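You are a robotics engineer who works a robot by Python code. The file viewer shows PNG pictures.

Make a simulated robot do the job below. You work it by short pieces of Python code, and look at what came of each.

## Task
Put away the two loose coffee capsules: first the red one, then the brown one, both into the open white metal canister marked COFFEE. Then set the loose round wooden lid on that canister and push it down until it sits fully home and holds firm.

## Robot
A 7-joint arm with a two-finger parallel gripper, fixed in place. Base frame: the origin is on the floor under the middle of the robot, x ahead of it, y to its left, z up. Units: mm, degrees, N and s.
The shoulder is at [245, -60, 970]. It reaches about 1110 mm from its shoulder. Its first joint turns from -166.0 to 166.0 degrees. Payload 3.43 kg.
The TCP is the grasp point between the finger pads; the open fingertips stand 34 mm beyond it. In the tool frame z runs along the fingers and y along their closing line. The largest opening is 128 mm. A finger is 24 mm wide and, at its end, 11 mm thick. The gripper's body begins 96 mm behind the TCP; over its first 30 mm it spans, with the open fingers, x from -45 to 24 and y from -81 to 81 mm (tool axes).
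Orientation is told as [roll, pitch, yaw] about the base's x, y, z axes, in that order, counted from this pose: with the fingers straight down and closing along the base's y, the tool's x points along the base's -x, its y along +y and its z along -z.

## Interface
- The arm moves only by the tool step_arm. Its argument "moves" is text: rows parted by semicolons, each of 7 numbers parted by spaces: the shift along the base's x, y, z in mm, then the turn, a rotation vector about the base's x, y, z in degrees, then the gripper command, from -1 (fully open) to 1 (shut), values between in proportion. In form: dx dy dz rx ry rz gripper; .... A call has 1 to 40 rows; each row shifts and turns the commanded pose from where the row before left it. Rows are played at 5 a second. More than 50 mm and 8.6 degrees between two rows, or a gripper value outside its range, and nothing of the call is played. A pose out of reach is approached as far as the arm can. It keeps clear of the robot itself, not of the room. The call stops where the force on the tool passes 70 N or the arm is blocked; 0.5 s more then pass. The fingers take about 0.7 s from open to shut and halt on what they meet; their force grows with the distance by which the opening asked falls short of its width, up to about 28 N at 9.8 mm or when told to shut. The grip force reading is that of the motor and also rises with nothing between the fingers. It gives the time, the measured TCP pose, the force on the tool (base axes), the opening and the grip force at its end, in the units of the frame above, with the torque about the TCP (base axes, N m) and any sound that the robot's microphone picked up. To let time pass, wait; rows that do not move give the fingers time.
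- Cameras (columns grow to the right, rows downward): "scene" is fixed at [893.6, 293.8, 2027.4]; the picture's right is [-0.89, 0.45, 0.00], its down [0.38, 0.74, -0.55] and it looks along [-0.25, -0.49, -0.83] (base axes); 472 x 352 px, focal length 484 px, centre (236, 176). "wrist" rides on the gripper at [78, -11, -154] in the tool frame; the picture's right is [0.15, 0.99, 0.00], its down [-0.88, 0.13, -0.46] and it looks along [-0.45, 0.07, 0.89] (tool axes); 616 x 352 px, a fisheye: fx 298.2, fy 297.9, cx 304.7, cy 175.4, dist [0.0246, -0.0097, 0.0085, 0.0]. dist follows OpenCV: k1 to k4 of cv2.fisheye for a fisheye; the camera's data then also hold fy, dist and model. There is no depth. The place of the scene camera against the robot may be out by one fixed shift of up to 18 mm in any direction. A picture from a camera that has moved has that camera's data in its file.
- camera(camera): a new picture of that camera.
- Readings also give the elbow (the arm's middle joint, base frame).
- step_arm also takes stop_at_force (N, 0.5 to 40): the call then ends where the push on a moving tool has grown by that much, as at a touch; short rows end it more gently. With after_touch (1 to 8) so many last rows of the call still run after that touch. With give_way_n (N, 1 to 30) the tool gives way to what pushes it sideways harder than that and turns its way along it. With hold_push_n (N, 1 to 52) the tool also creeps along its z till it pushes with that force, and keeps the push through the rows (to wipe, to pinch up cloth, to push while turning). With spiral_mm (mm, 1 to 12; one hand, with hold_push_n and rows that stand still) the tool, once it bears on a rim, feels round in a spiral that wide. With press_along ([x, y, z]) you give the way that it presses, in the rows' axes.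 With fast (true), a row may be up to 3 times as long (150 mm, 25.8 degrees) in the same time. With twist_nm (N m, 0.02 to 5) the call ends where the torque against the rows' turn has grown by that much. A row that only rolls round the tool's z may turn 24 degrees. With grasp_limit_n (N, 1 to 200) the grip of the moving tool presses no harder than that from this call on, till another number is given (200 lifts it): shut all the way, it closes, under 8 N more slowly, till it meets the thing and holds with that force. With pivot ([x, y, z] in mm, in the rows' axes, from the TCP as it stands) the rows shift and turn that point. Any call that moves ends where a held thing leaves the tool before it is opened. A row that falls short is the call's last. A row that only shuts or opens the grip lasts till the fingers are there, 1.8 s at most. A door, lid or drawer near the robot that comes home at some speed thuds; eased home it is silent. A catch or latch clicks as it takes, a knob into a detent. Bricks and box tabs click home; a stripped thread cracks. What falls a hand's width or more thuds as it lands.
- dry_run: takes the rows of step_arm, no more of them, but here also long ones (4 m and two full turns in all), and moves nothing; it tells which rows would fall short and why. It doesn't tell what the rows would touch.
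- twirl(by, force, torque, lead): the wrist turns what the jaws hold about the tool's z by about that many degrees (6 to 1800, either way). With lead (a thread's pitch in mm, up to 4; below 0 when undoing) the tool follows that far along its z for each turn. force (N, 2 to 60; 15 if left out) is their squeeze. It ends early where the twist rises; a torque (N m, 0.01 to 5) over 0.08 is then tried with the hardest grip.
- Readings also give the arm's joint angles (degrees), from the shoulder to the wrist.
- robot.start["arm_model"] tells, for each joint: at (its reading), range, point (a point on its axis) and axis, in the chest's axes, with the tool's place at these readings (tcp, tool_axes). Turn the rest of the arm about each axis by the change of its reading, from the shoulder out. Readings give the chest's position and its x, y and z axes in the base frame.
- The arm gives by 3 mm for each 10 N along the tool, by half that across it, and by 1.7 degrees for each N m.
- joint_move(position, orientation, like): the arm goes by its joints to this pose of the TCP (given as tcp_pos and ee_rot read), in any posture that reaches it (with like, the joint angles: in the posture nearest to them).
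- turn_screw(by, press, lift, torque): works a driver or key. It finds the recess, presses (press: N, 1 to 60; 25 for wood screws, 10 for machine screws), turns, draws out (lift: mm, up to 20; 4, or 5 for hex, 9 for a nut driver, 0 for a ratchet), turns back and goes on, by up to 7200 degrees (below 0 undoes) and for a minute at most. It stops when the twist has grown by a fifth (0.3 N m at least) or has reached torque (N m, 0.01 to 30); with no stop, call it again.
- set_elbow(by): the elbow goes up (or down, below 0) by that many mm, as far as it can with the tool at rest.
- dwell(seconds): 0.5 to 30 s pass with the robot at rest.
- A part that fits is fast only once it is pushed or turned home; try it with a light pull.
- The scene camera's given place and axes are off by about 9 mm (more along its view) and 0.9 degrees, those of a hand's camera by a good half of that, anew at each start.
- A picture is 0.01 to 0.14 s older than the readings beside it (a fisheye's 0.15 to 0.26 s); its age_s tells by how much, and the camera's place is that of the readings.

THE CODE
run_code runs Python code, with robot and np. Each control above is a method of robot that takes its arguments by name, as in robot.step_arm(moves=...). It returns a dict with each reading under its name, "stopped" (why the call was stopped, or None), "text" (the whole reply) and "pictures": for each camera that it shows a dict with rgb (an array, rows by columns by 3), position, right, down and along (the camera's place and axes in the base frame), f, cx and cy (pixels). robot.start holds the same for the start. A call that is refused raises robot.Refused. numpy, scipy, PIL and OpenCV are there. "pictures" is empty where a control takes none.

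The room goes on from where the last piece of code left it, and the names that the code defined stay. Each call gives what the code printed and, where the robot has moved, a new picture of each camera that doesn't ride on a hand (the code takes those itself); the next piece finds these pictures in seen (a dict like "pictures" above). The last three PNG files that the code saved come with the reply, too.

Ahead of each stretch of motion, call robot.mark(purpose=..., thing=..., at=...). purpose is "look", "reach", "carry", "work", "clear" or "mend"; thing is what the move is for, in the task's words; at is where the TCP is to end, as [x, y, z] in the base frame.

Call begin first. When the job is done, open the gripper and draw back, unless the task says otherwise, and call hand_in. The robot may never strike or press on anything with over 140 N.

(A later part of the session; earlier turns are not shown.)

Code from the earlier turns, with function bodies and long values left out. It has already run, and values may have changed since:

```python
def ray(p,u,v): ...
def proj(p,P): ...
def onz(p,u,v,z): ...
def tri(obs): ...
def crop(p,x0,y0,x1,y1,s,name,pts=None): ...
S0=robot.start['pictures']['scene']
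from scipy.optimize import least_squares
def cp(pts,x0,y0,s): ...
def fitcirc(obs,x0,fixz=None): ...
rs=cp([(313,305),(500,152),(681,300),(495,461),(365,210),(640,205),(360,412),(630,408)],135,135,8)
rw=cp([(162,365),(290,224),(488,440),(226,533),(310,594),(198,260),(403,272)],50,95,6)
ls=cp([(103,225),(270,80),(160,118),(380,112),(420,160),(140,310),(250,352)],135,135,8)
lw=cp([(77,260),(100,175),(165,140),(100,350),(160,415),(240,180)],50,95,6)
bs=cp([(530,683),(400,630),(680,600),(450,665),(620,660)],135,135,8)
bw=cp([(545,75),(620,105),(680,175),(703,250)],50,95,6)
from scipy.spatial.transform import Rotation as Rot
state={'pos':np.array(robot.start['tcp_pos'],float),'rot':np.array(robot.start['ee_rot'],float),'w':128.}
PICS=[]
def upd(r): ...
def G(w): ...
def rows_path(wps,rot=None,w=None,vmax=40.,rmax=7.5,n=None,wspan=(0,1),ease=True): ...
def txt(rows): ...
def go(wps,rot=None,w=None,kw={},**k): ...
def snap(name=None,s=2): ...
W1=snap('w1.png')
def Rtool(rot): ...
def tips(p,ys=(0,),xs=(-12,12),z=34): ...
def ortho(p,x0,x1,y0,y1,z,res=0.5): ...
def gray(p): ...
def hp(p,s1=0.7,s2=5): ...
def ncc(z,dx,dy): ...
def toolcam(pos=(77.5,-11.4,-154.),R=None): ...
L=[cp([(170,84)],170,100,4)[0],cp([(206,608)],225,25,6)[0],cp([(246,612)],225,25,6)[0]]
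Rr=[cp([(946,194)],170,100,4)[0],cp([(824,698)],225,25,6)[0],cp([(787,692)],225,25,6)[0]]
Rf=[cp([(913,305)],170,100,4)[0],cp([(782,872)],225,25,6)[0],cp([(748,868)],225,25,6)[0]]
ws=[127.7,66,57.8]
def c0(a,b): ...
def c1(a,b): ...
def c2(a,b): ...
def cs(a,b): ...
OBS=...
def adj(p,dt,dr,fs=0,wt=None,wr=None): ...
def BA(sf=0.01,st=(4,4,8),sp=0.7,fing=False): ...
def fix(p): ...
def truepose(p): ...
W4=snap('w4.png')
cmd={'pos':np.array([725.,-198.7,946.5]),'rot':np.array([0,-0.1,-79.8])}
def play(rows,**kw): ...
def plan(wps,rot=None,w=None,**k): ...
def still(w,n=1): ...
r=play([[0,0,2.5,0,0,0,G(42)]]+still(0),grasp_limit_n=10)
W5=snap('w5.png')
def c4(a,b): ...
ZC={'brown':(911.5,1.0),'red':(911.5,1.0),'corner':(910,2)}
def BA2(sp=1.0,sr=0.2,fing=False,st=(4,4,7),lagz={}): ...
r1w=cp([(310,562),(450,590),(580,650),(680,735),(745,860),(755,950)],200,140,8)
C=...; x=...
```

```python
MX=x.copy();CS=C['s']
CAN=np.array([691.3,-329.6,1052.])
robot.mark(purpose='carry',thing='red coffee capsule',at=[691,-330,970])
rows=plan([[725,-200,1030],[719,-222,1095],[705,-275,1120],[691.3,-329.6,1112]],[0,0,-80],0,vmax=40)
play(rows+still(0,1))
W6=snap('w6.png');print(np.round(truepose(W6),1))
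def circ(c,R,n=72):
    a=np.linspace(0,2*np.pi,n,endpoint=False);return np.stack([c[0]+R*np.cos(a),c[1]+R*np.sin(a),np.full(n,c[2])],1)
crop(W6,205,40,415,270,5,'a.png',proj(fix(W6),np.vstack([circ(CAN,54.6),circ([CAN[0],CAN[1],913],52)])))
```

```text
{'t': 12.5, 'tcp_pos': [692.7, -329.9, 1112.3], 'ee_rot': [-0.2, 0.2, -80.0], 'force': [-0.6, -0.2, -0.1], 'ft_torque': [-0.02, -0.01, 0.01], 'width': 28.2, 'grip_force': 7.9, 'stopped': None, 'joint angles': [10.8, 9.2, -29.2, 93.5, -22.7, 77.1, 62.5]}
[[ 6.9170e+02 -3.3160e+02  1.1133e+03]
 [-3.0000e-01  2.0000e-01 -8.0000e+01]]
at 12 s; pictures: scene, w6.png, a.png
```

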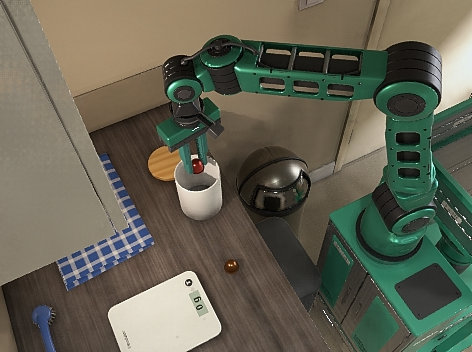

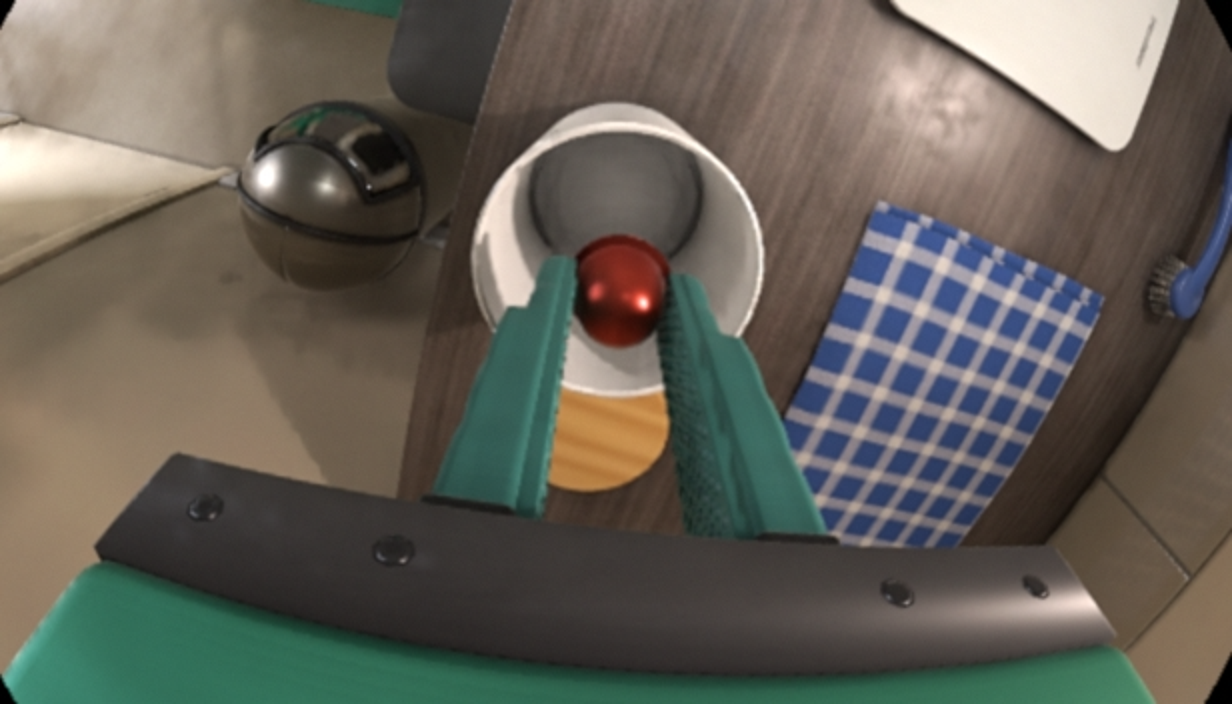

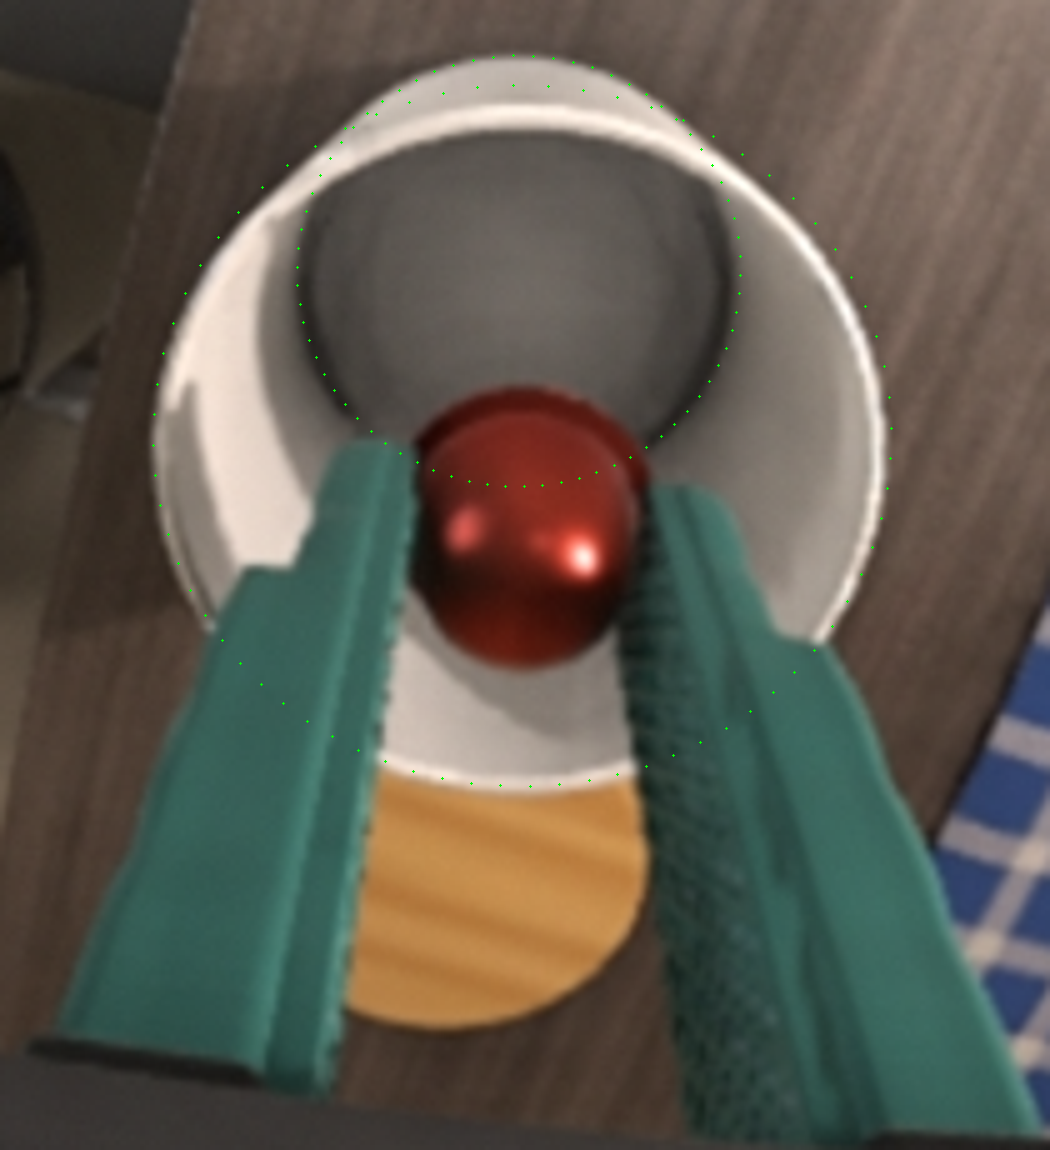

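```python
F6=fix(W6)
tc=fix(toolcam())
for a,b in [(62,1020),(140,850),(245,570),(300,565),(335,455),(335,1080),(385,740),(1035,1120),(935,870),(830,650),(775,630),(725,500)]:
    o,d=ray(tc,*cp([(a,b)],205,40,5)[0]); print((a,b),(o+d*(12-o[0])/d[0]).round(1))
ro=cp([(152,450),(185,310),(260,205),(520,103),(780,200),(860,305),(886,460),(868,565),(828,640),(630,777),(510,797),(385,768),(205,625),(165,540)],205,40,5)
ri=cp([(520,129),(400,145),(640,148),(760,208),(835,295),(868,450),(850,560),(510,775),(420,764),(610,765)],205,40,5)
print(fitcirc([(F6,ro),(CS,rs),(C[0],rw),(C[1],r1w)],[690,-330,1052,55]))
print(fitcirc([(F6,ro)],[690,-330,1052,55],fixz=1052))
print(fitcirc([(F6,ri)],[690,-330,1052,55],fixz=1052))
l6=cp([(636,785),(650,860),(630,930),(560,998),(440,1029),(350,1008)],205,40,5)
print(fitcirc([(F6,l6),(CS,ls),(C[0],lw)],[720,-480,930,56]))
```

```text
(62, 1020) [ 12.  -29.6 -81.2]
(140, 850) [ 12.  -28.7 -62.9]
(245, 570) [ 12.  -29.1 -14. ]
(300, 565) [ 12.  -24.1 -11.1]
(335, 455) [ 12.  -24.3  23.3]
(335, 1080) [ 12.  -13.4 -82.9]
(385, 740) [ 12.  -13.3 -43.4]
(1035, 1120) [ 12.   29.6 -80.9]
(935, 870) [ 12.   29.8 -52.8]
(830, 650) [ 12.   28.9 -14. ]
(775, 630) [ 12.   23.7 -11. ]
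(725, 500) [12.  23.7 27.2]
(array([ 691.7, -331.1, 1050.3,   54.8]), array([ 0.4, -0.4, -0.7, -1.3, -0.5,  0.2, -0.3,  0.5,  0.7,  0.5,  1.3,
        0.4,  0.5,  0.6, -0.5, -0.7,  0.4,  1.4, -2.3, -0.7, -0.3,  1.4,
       -0.7, -0.1,  0. ,  1.7,  0.8, -1.1,  2.2, -0.3, -0.4, -0.3, -0.4,
       -1.1, -0.9]))
(array([ 691.8, -331.4, 1052. ,   54.5]), array([ 0.3, -0.1, -0.1, -0.5,  0.1,  0.5, -0.3,  0.2,  0.1, -0.5,  0.4,
       -0.5,  0. ,  0.3]))
(array([ 692.5, -331.2, 1041.8,   50.9]), array([-0.5,  0.4, -0.6,  0.4,  0.8, -0.3, -0. , -0.3,  0.5, -0.3]))
(array([ 720.4, -480.4,  928.2,   56.1]), array([ 0.2, -0.6, -0.4,  0.1,  1.4,  0.9, -1.3, -1.3, -1. , -1.1, -0.3,
        0.1,  1.9,  0.5,  0.2,  1.3,  1.7, -1.1, -1.2]))
at 12 s; pictures: none, as the robot has not moved
```

```python
CAN=np.array([691.8,-331.2,1051.])
robot.mark(purpose='carry',thing='red coffee capsule',at=[694.5,-348,964])
rows=plan([[694.3,-347,1070],[694.5,-348,1030],[694.5,-348,964]],[0,0,-80],0,vmax=32)
r=play(rows)
```

```text
{'t': 14.0, 'tcp_pos': [693.3, -346.9, 962.2], 'ee_rot': [-0.2, 0.1, -80.0], 'force': [-0.5, 0.0, -0.8], 'ft_torque': [-0.03, 0.0, 0.01], 'width': 28.2, 'grip_force': 7.4, 'stopped': None, 'joint angles': [7.7, 16.9, -35.0, 107.1, -18.7, 57.1, 54.5]}
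at 14 s; pictures: scene
```

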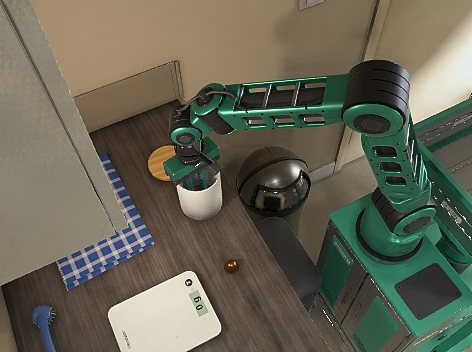

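```python
robot.mark(purpose='clear',thing='red coffee capsule',at=[694,-340,1115])
state['w']=39
rows=still(39,1)+plan([[694.5,-348,1060],[694.5,-343,1112]],[0,0,-80],39,vmax=42)
r=play(rows+still(39,1))
W7=snap('w7.png')
crop(W7,205,40,415,270,5,'a.png',proj(fix(W7),np.vstack([circ(CAN,54.6),circ([CAN[0],CAN[1],913],51)])))
```

```text
{'t': 16.6, 'tcp_pos': [695.3, -342.1, 1111.0], 'ee_rot': [-0.3, 0.2, -80.0], 'force': [0.2, -1.1, 1.2], 'ft_torque': [0.0, 0.0, -0.02], 'width': 39.5, 'grip_force': 0.1, 'stopped': None, 'joint angles': [13.4, 10.6, -28.3, 92.0, -25.2, 77.2, 63.4]}
at 17 s; pictures: scene, w7.png, a.png
```

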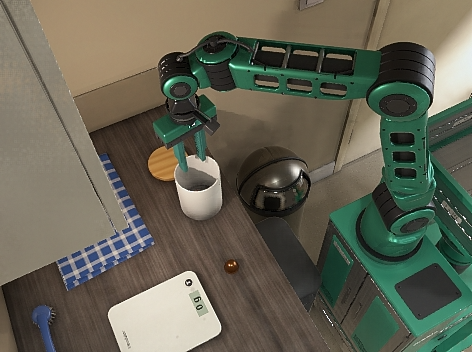

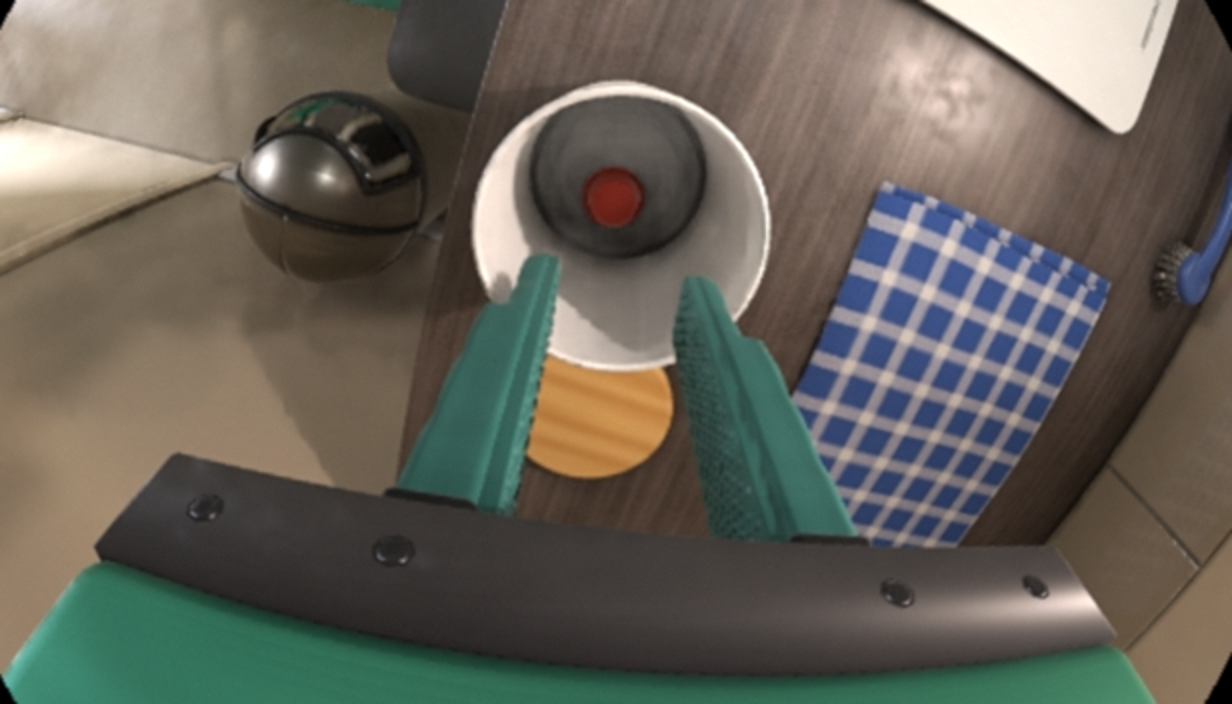

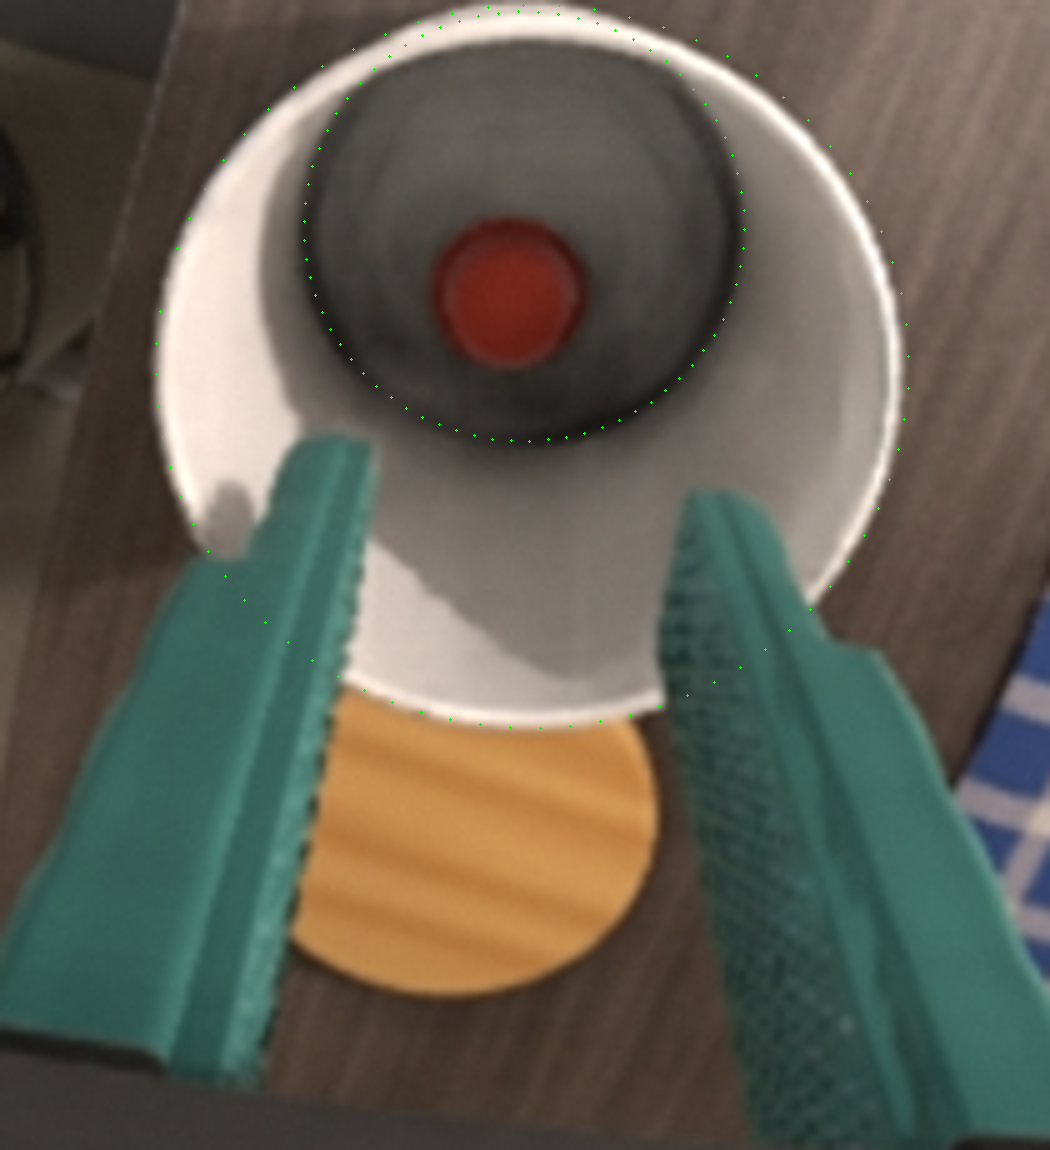

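```python
F7=fix(W7)
print('red in can',onz(F7,*cp([(510,290)],205,40,5)[0],915))
robot.mark(purpose='reach',thing='brown coffee capsule',at=[705,-133,949])
rows=plan([[698,-270,1110],[703,-185,1075],[705,-140,1015],[705,-133,975],[705,-133,949.5]],[0,0,-80],58,vmax=42,wspan=(0.1,0.6))
r=play(rows+still(58,1))
W8=snap('w8.png');print(np.round(truepose(W8),1))
```

```text
red in can [ 692.95662204 -345.02195279  915.        ]
{'t': 20.0, 'tcp_pos': [706.5, -134.0, 948.7], 'ee_rot': [-0.1, 0.1, -80.1], 'force': [-0.8, -0.3, 0.6], 'ft_torque': [0.0, 0.0, -0.01], 'width': 58.2, 'grip_force': 0.1, 'stopped': None, 'joint angles': [-12.0, 8.3, -24.6, 118.8, -6.1, 52.9, 72.6]}
[[ 7.054e+02 -1.342e+02  9.497e+02]
 [-1.000e-01  1.000e-01 -8.010e+01]]
at 20 s; pictures: scene, w8.png
```

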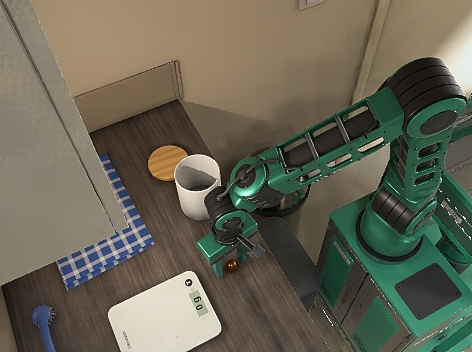

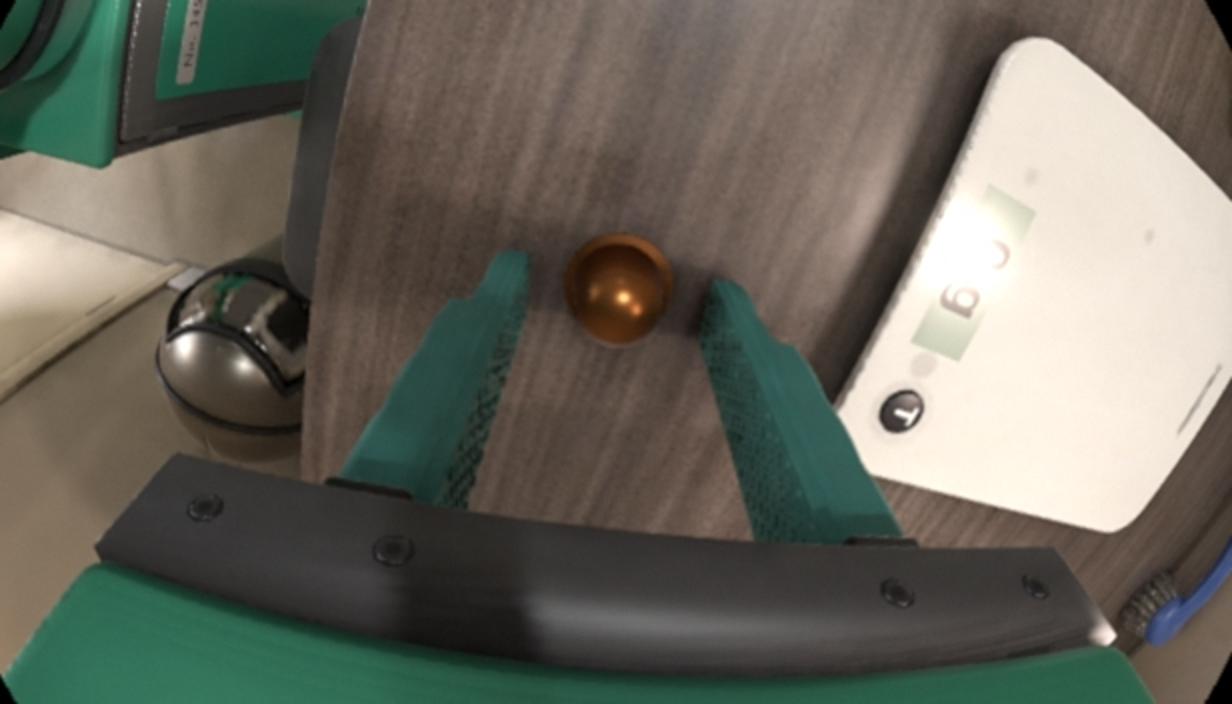

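```python
r=play(still(0),grasp_limit_n=10)
assert 24<r['width']<33
robot.mark(purpose='carry',thing='brown coffee capsule',at=[688.5,-311.5,964])
rows=plan([[705,-135,1000],[701,-175,1075],[694,-250,1113],[688.5,-311.5,1106]],[0,0,-80],0,vmax=42)
play(rows+still(0,1))
W9=snap('w9.png');print(np.round(truepose(W9),1))
crop(W9,205,40,415,270,5,'a.png',proj(fix(W9),np.vstack([circ(CAN,54.6),circ([CAN[0],CAN[1],913],51)])))
```

```text
{'t': 22.9, 'tcp_pos': [706.2, -133.9, 948.3], 'ee_rot': [-0.2, 0.0, -80.0], 'force': [0.2, -0.1, 0.2], 'ft_torque': [-0.01, -0.02, -0.03], 'width': 28.1, 'grip_force': 8.0, 'stopped': None, 'joint angles': [-12.0, 8.3, -24.5, 118.8, -5.9, 52.9, 72.5]}
{'t': 25.3, 'tcp_pos': [689.5, -297.3, 1105.8], 'ee_rot': [-0.1, 0.3, -80.0], 'force': [-0.6, -0.2, 0.1], 'ft_torque': [0.03, 0.01, 0.01], 'width': 13.0, 'grip_force': 0.0, 'stopped': 'stopped in row 10: the held thing left the tool; the commanded pose is now the measured one', 'joint angles': [3.8, 6.7, -31.5, 97.5, -17.1, 75.9, 61.5]}
t: 25.3
tcp_pos: [689.5, -297.3, 1105.8]
ee_rot: [-0.1, 0.3, -80.0]
force: [-0.6, -0.2, 0.1]
ft_torque: [0.03, 0.01, 0.01]
width: 13.0
grip_force: 0.0
joint angles: [3.8, 6.7, -31.5, 97.5, -17.1, 75.9, 61.5]
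elbow: [331.4, -87.0, 1421.1]
joints allow a turn about the tool's z of: [120.0, -270.0]
chest position: [258.5, 0.7, 965.8]
chest axes: [[0.9999, 0.0001, -0.0138], [-0.0001, 1.0, 0.0001], [0.0138, -0.0001, 0.9999]]
stopped in row 10: the held thing left the tool; the commanded pose is now the measured one
[[ 6.8830e+02 -2.9760e+02  1.1047e+03]
 [-2.0000e-01  4.0000e-01 -8.0000e+01]]
at 26 s; pictures: scene, w9.png, a.png
```

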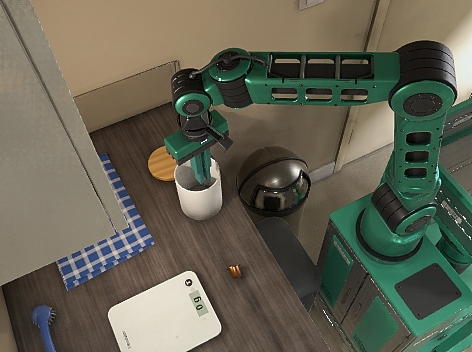

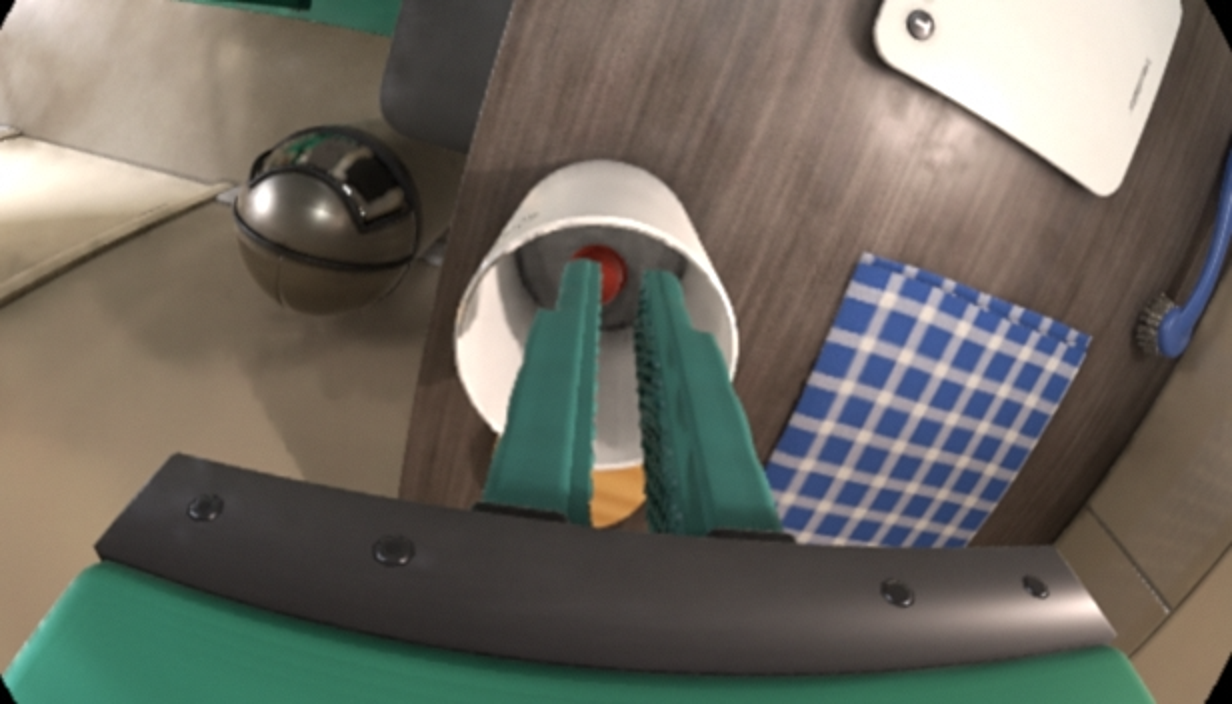

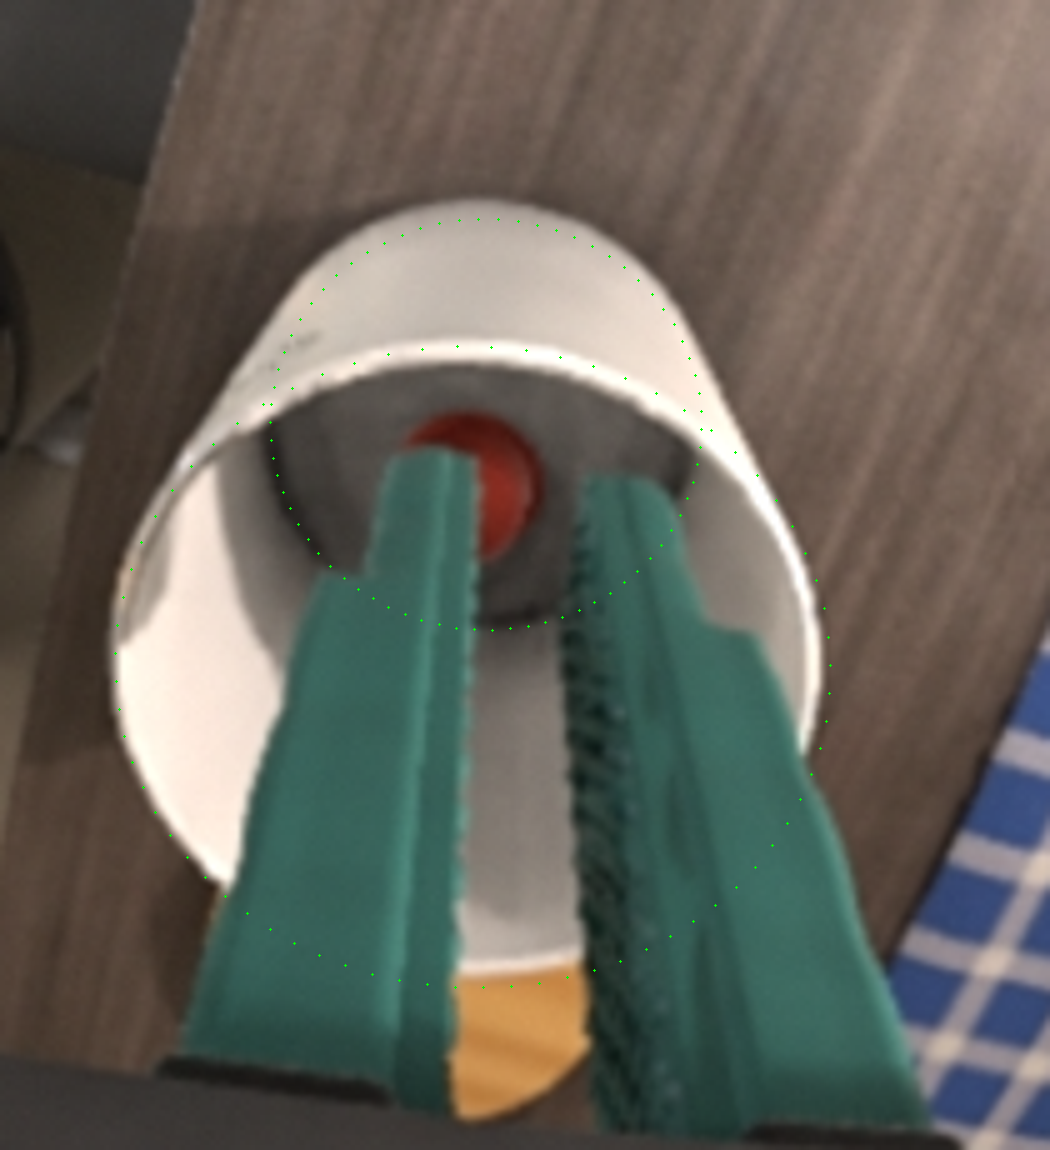

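```python
Sa=seen['scene']
import time; time.sleep(1.5)
r=robot.camera(camera='scene');Sb=r['pictures']['scene']
crop(Sa,204,240,264,300,12,'a.png');crop(Sb,204,240,264,300,12,'b.png')
def sfix(p):
    q=dict(CS);q['rgb']=p['rgb'];return q
print(onz(CS,234,270,925))
```

```text
[ 704.93050483 -115.83170389  925.        ]
at 26 s; pictures: a.png, b.png
```

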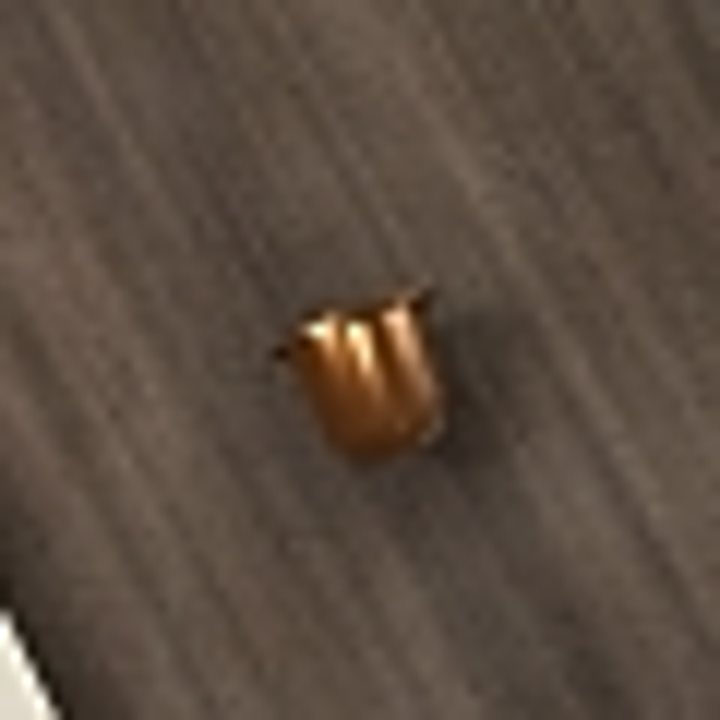

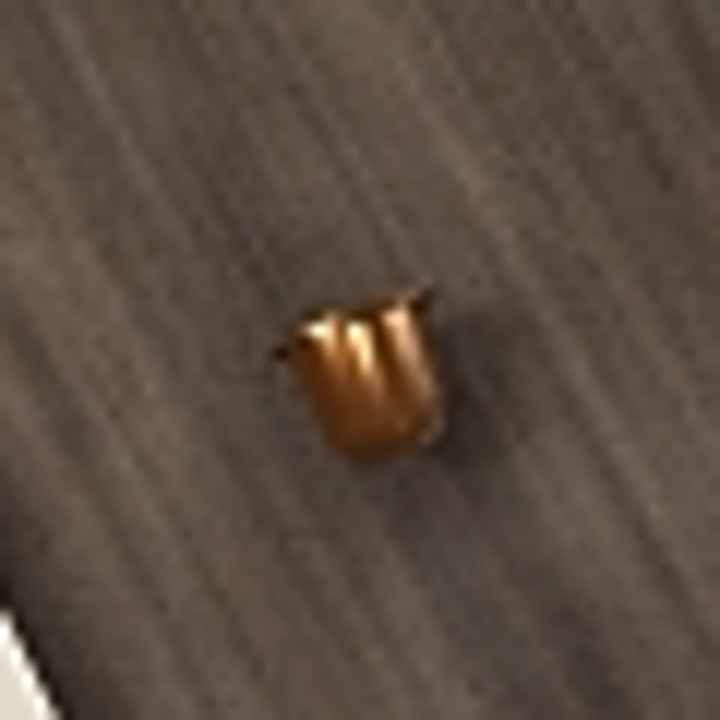

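```python
a=onz(CS,*cp([(275,355)],204,240,12)[0],928);b=onz(CS,*cp([(435,295)],204,240,12)[0],928);t=onz(CS,*cp([(392,445)],204,240,12)[0],922)
print(a,b,t,np.linalg.norm(a-b),np.degrees(np.arctan2(*(a-b)[[1,0]])))
fc=(a+b)/2
yaw=np.degrees(np.arctan2(*(a-b)[[1,0]]))-90
print(fc,yaw)
robot.mark(purpose='mend',thing='brown coffee capsule',at=[float(fc[0]),float(fc[1])+2,949])
state['w']=13
rows=plan([[694,-250,1105],[700,-170,1070],[fc[0],fc[1]+2,1000]],[0,0,float(np.clip(yaw,-100,-70))],64,vmax=42,wspan=(0.0,0.6))
r=play(rows+still(64,2))
W10=snap('w10.png');print(np.round(truepose(W10),1))
crop(W10,245,70,375,190,8,'a.png',proj(fix(W10),[a,b,t]))
```

```text
[ 720.28800708 -125.1626964   928.        ] [ 686.44397933 -121.59951253  928.        ] [707.47104291 -99.91267778 922.        ] 34.0310812814416 -6.01010205696636
[ 703.36599321 -123.38110447  928.        ] -96.01010205696636
{'t': 28.0, 'tcp_pos': [701.5, -119.4, 997.4], 'ee_rot': [-0.1, -0.2, -96.0], 'force': [0.2, -0.2, -0.7], 'ft_torque': [-0.02, 0.02, -0.02], 'width': 64.0, 'grip_force': 0.0, 'stopped': None, 'joint angles': [-9.9, 3.9, -18.8, 115.8, -2.4, 59.7, 89.3]}
[[ 7.019e+02 -1.197e+02  9.982e+02]
 [ 0.000e+00 -2.000e-01 -9.610e+01]]
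at 28 s; pictures: scene, w10.png, a.png
```

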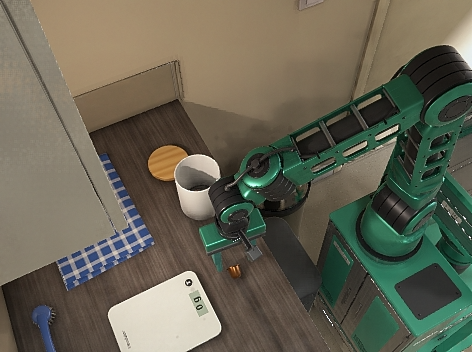

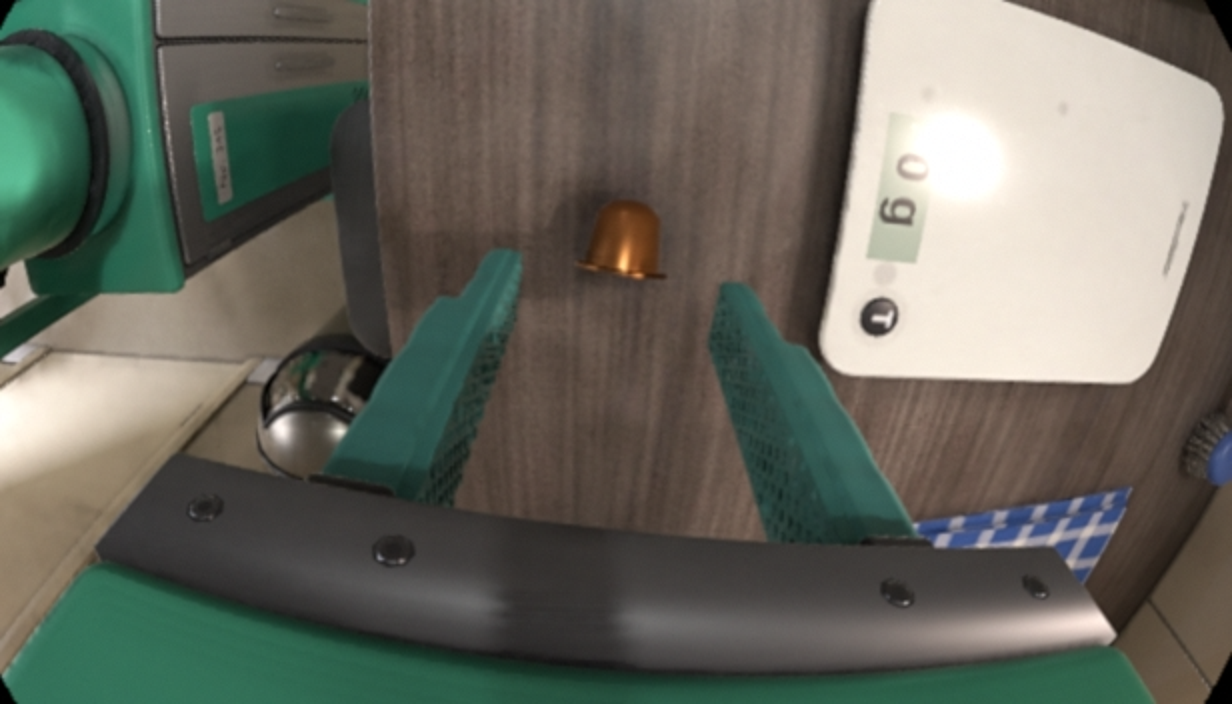

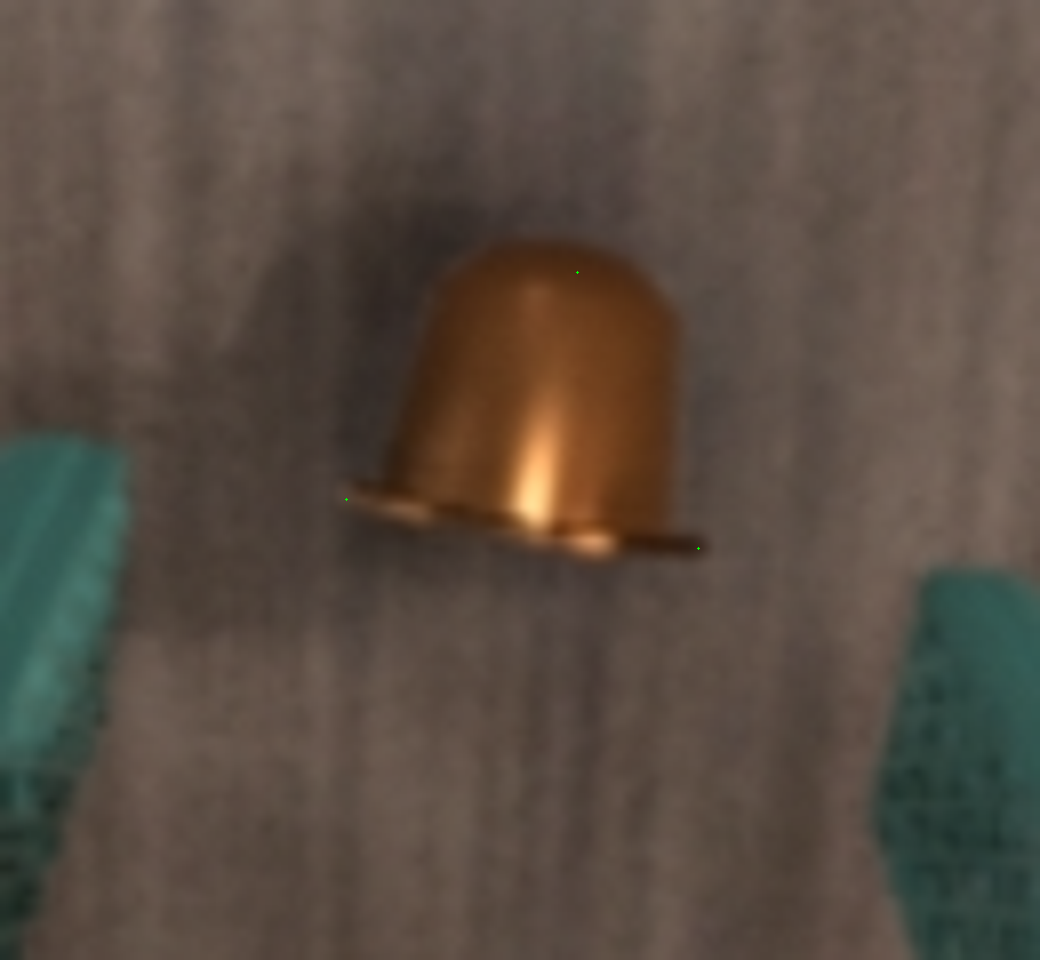

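```python
F10=fix(W10)
a=onz(F10,*cp([(343,490)],245,70,8)[0],928);b=onz(F10,*cp([(708,549)],245,70,8)[0],928)
fc=(a+b)/2;print(a,b,fc,np.linalg.norm(a-b),np.degrees(np.arctan2(*(b-a)[[1,0]]))-90)
tp,_=truepose(W10); off=(tp+state['pos'])/2-cmd['pos']; print('off',off)
tx=Rtool([0,0,-96])[:,0]
tgt=fc+3.5*tx; tgt[2]=948.5
cmd['pos']=cmd['pos']+off
robot.mark(purpose='mend',thing='brown coffee capsule',at=[float(v) for v in tgt])
rows=plan([tgt],[0,0,-96],52,vmax=22)
r=play(rows+still(0),grasp_limit_n=15)
W11=snap('w11.png');print(np.round(truepose(W11),1))
crop(W11,245,70,375,190,8,'a.png')
```

```text
[ 686.10881231 -120.70102559  928.        ] [ 721.214743   -125.16648974  928.        ] [ 703.66177765 -122.93375766  928.        ] 35.388793982925215 -97.2490775968419
off [-1.67794994  1.84692272 -2.19836494]
{'t': 30.2, 'tcp_pos': [701.8, -119.0, 947.6], 'ee_rot': [-0.3, -0.3, -96.0], 'force': [-0.2, 0.7, -0.6], 'ft_torque': [0.01, 0.05, 0.01], 'width': 34.5, 'grip_force': 13.0, 'stopped': None, 'joint angles': [-9.1, 7.4, -18.6, 119.7, -3.6, 52.7, 89.6]}
[[ 7.022e+02 -1.188e+02  9.470e+02]
 [-3.000e-01 -2.000e-01 -9.600e+01]]
at 30 s; pictures: scene, w11.png, a.png
```

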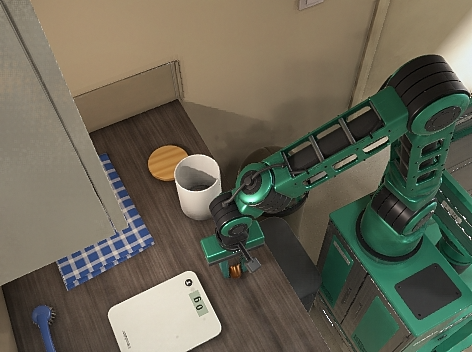

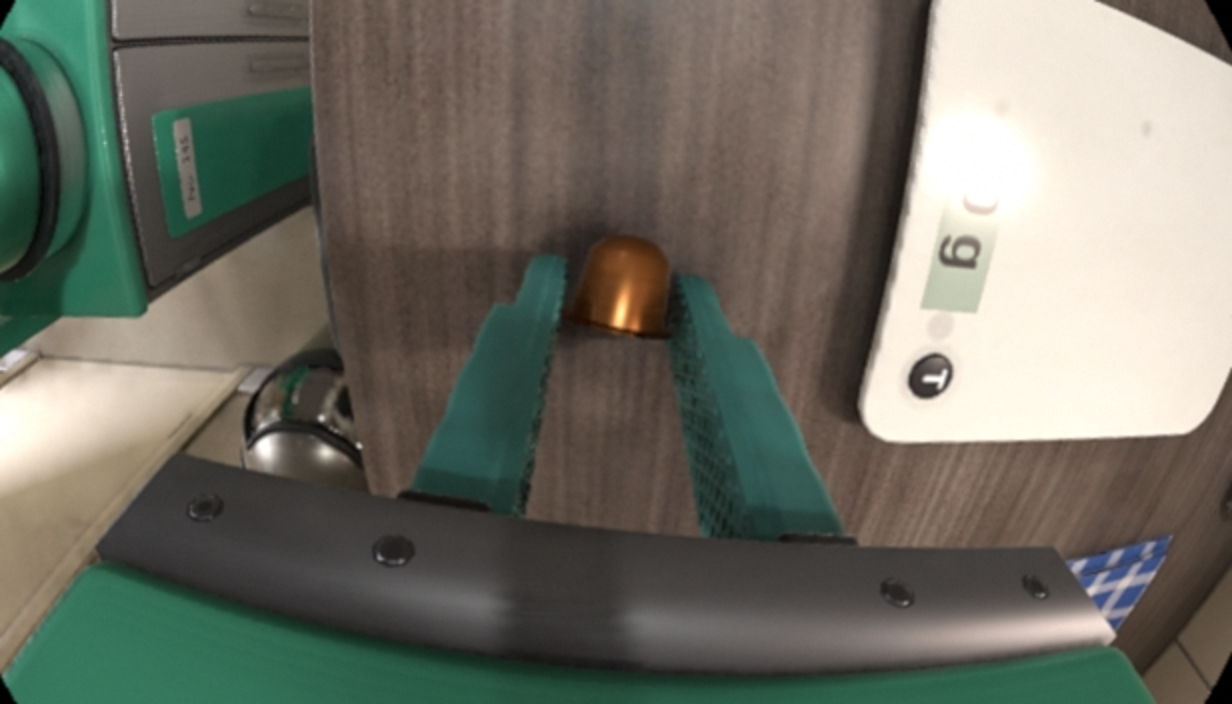

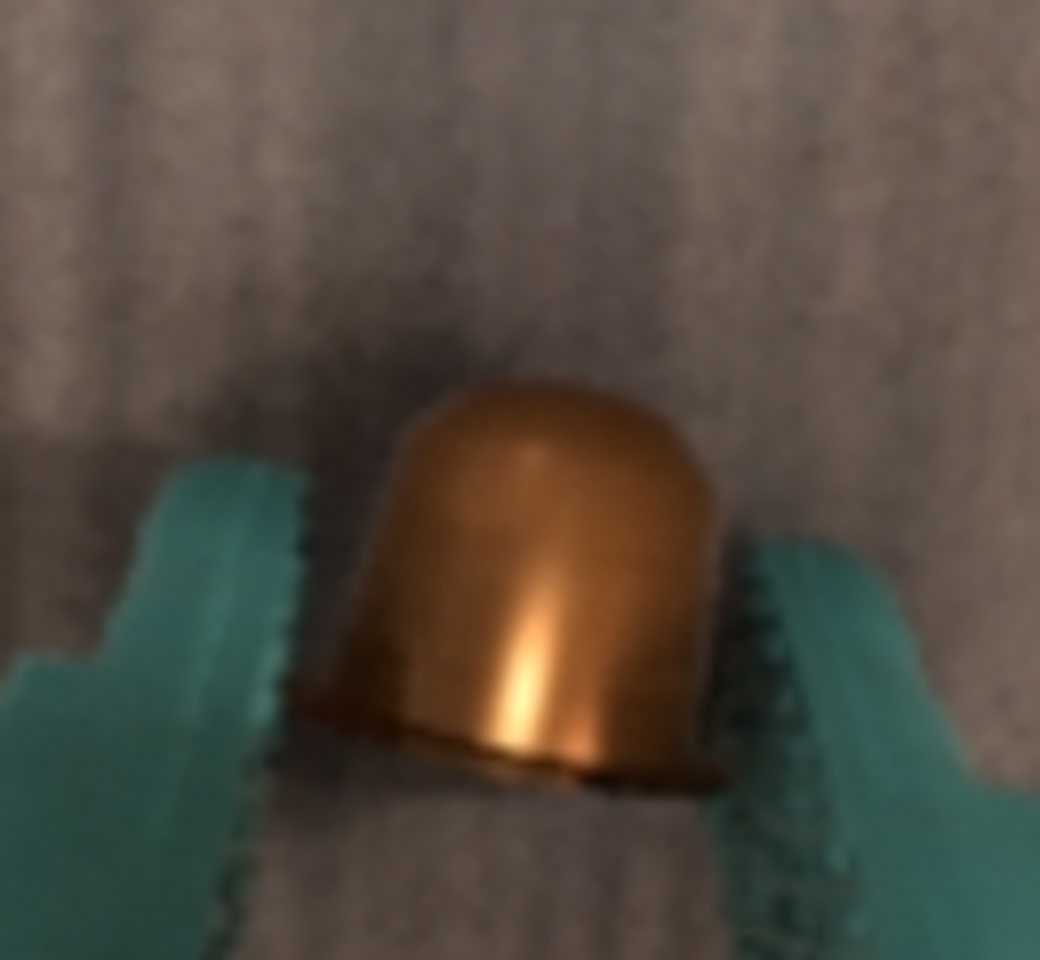

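```python
robot.mark(purpose='carry',thing='brown coffee capsule',at=[690.5,-319,964])
rows=plan([[703,-122,990],[700,-170,1070],[695,-245,1112],[690.5,-319,1106]],[0,0,-82],0,vmax=28)
r=play(rows+still(0,1))
W12=snap('w12.png');print(np.round(truepose(W12),1))
crop(W12,205,40,415,270,5,'a.png',proj(fix(W12),np.vstack([circ(CAN,54.6),circ([CAN[0],CAN[1],913],51)])))
```

```text
{'t': 33.5, 'tcp_pos': [691.9, -319.5, 1108.6], 'ee_rot': [-0.1, -0.3, -82.1], 'force': [-0.6, -0.3, 0.4], 'ft_torque': [0.03, 0.02, -0.02], 'width': 34.6, 'grip_force': 13.0, 'stopped': None, 'joint angles': [8.7, 8.2, -28.8, 95.1, -17.8, 76.4, 62.3]}
[[ 6.9280e+02 -3.2030e+02  1.1089e+03]
 [-2.0000e-01 -4.0000e-01 -8.2200e+01]]
at 33 s; pictures: scene, w12.png, a.png
```

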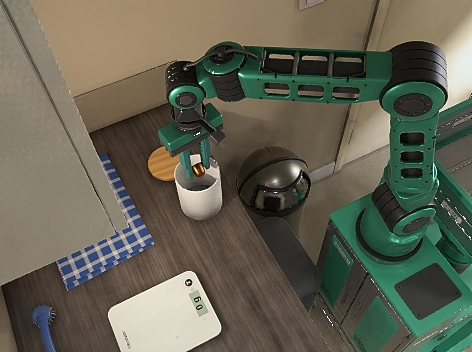

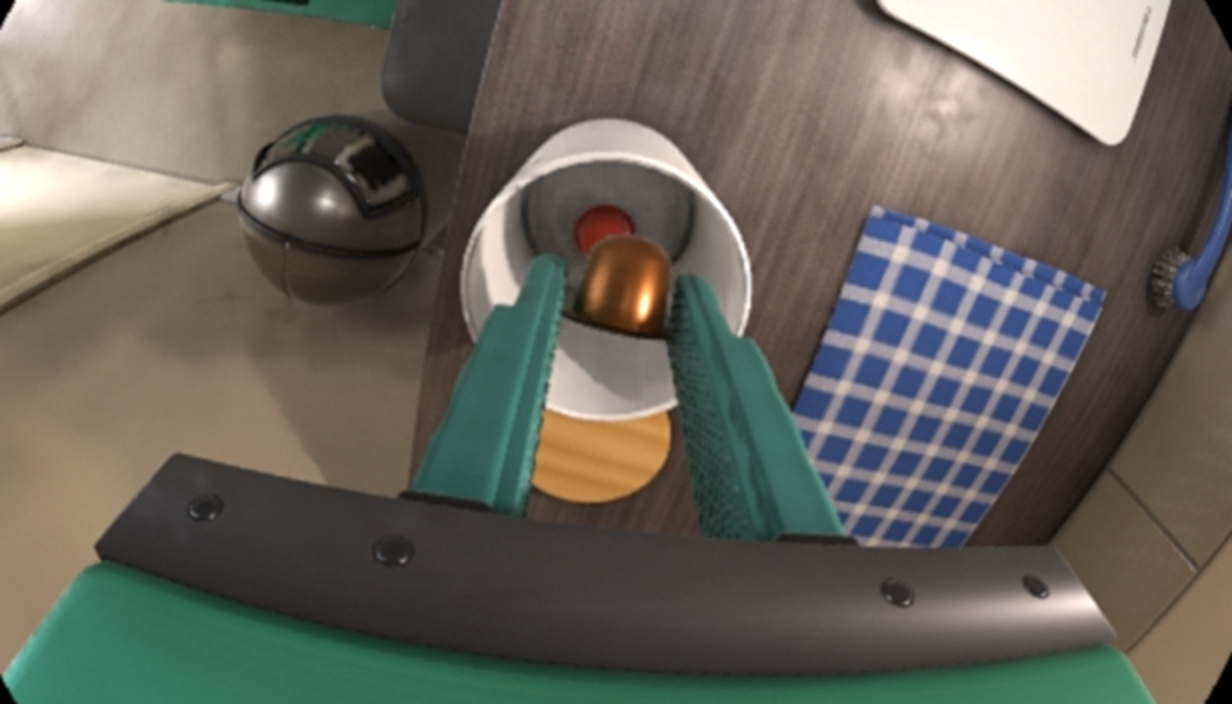

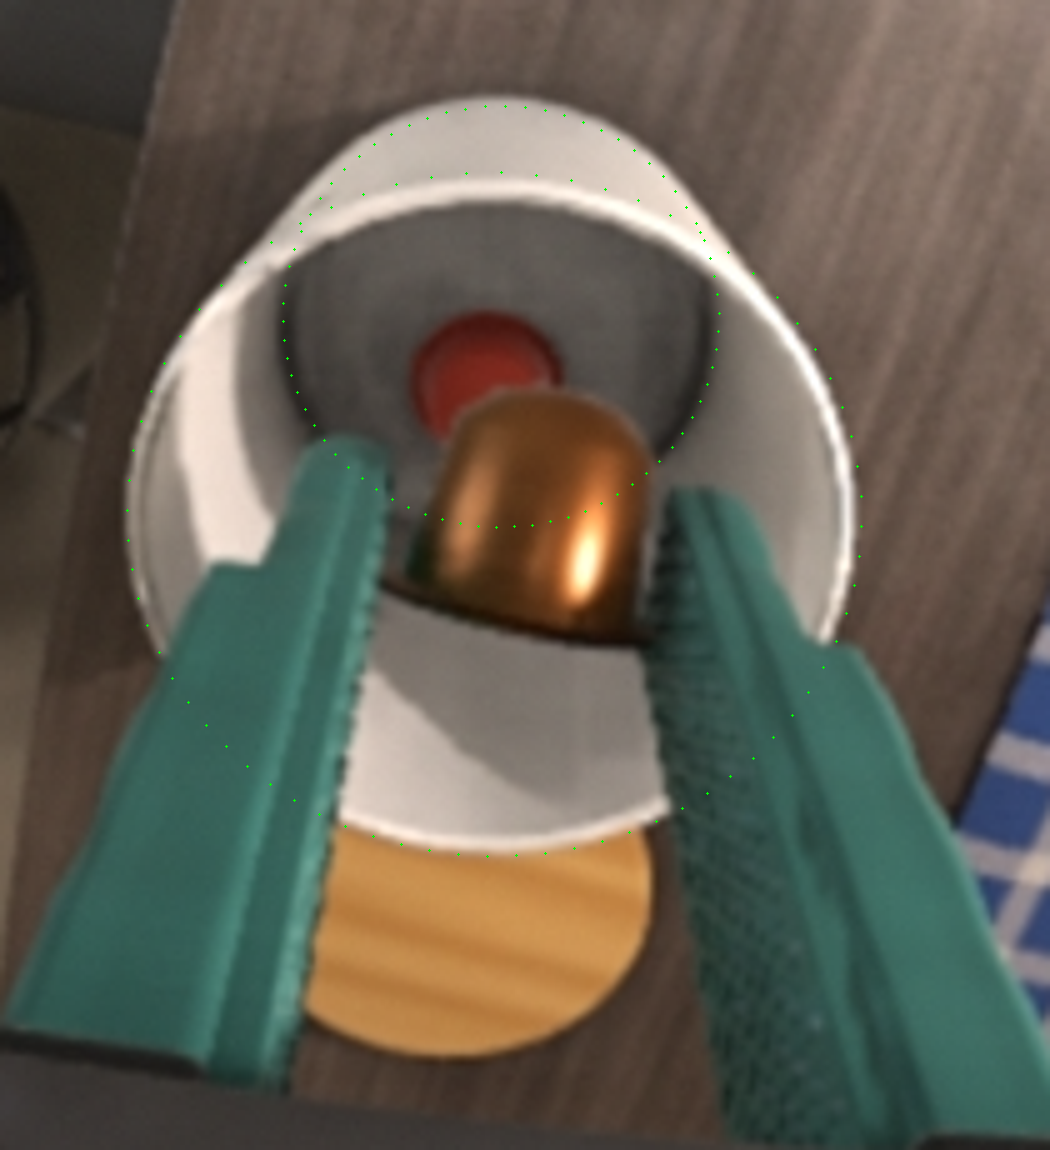

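```python
robot.mark(purpose='carry',thing='brown coffee capsule',at=[689.8,-318,964])
rows=plan([[689.8,-318,964]],[0,0,-82],0,vmax=32)
r=play(rows)
assert r['stopped'] is None and r['width']>30 and abs(r['force'][2])<3
robot.mark(purpose='clear',thing='brown coffee capsule',at=[692,-325,1112])
state['w']=43
rows=still(43,1)+plan([[689.8,-318,1060],[691,-325,1112]],[0,0,-82],43,vmax=42)
r=play(rows+still(43,2))
W13=snap('w13.png');print(np.round(truepose(W13),1))
crop(W13,205,40,415,270,5,'a.png',proj(fix(W13),np.vstack([circ(CAN,54.6),circ([720.4,-480.4,928.2],56.1)])))
```

```text
{'t': 35.1, 'tcp_pos': [691.7, -319.0, 965.4], 'ee_rot': [-0.1, -0.3, -82.1], 'force': [-0.8, -0.1, -0.2], 'ft_torque': [0.01, -0.01, -0.01], 'width': 34.6, 'grip_force': 13.2, 'stopped': None, 'joint angles': [4.8, 14.2, -33.2, 109.9, -14.4, 56.5, 57.1]}
{'t': 37.8, 'tcp_pos': [692.5, -327.2, 1111.6], 'ee_rot': [0.1, 0.2, -82.2], 'force': [-0.1, 0.2, 0.8], 'ft_torque': [0.03, 0.0, 0.01], 'width': 43.0, 'grip_force': 0.0, 'stopped': None, 'joint angles': [11.1, 9.0, -28.4, 93.7, -22.2, 76.8, 64.8]}
[[ 6.9200e+02 -3.2730e+02  1.1122e+03]
 [ 0.0000e+00  2.0000e-01 -8.2300e+01]]
at 38 s; pictures: scene, w13.png, a.png
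```

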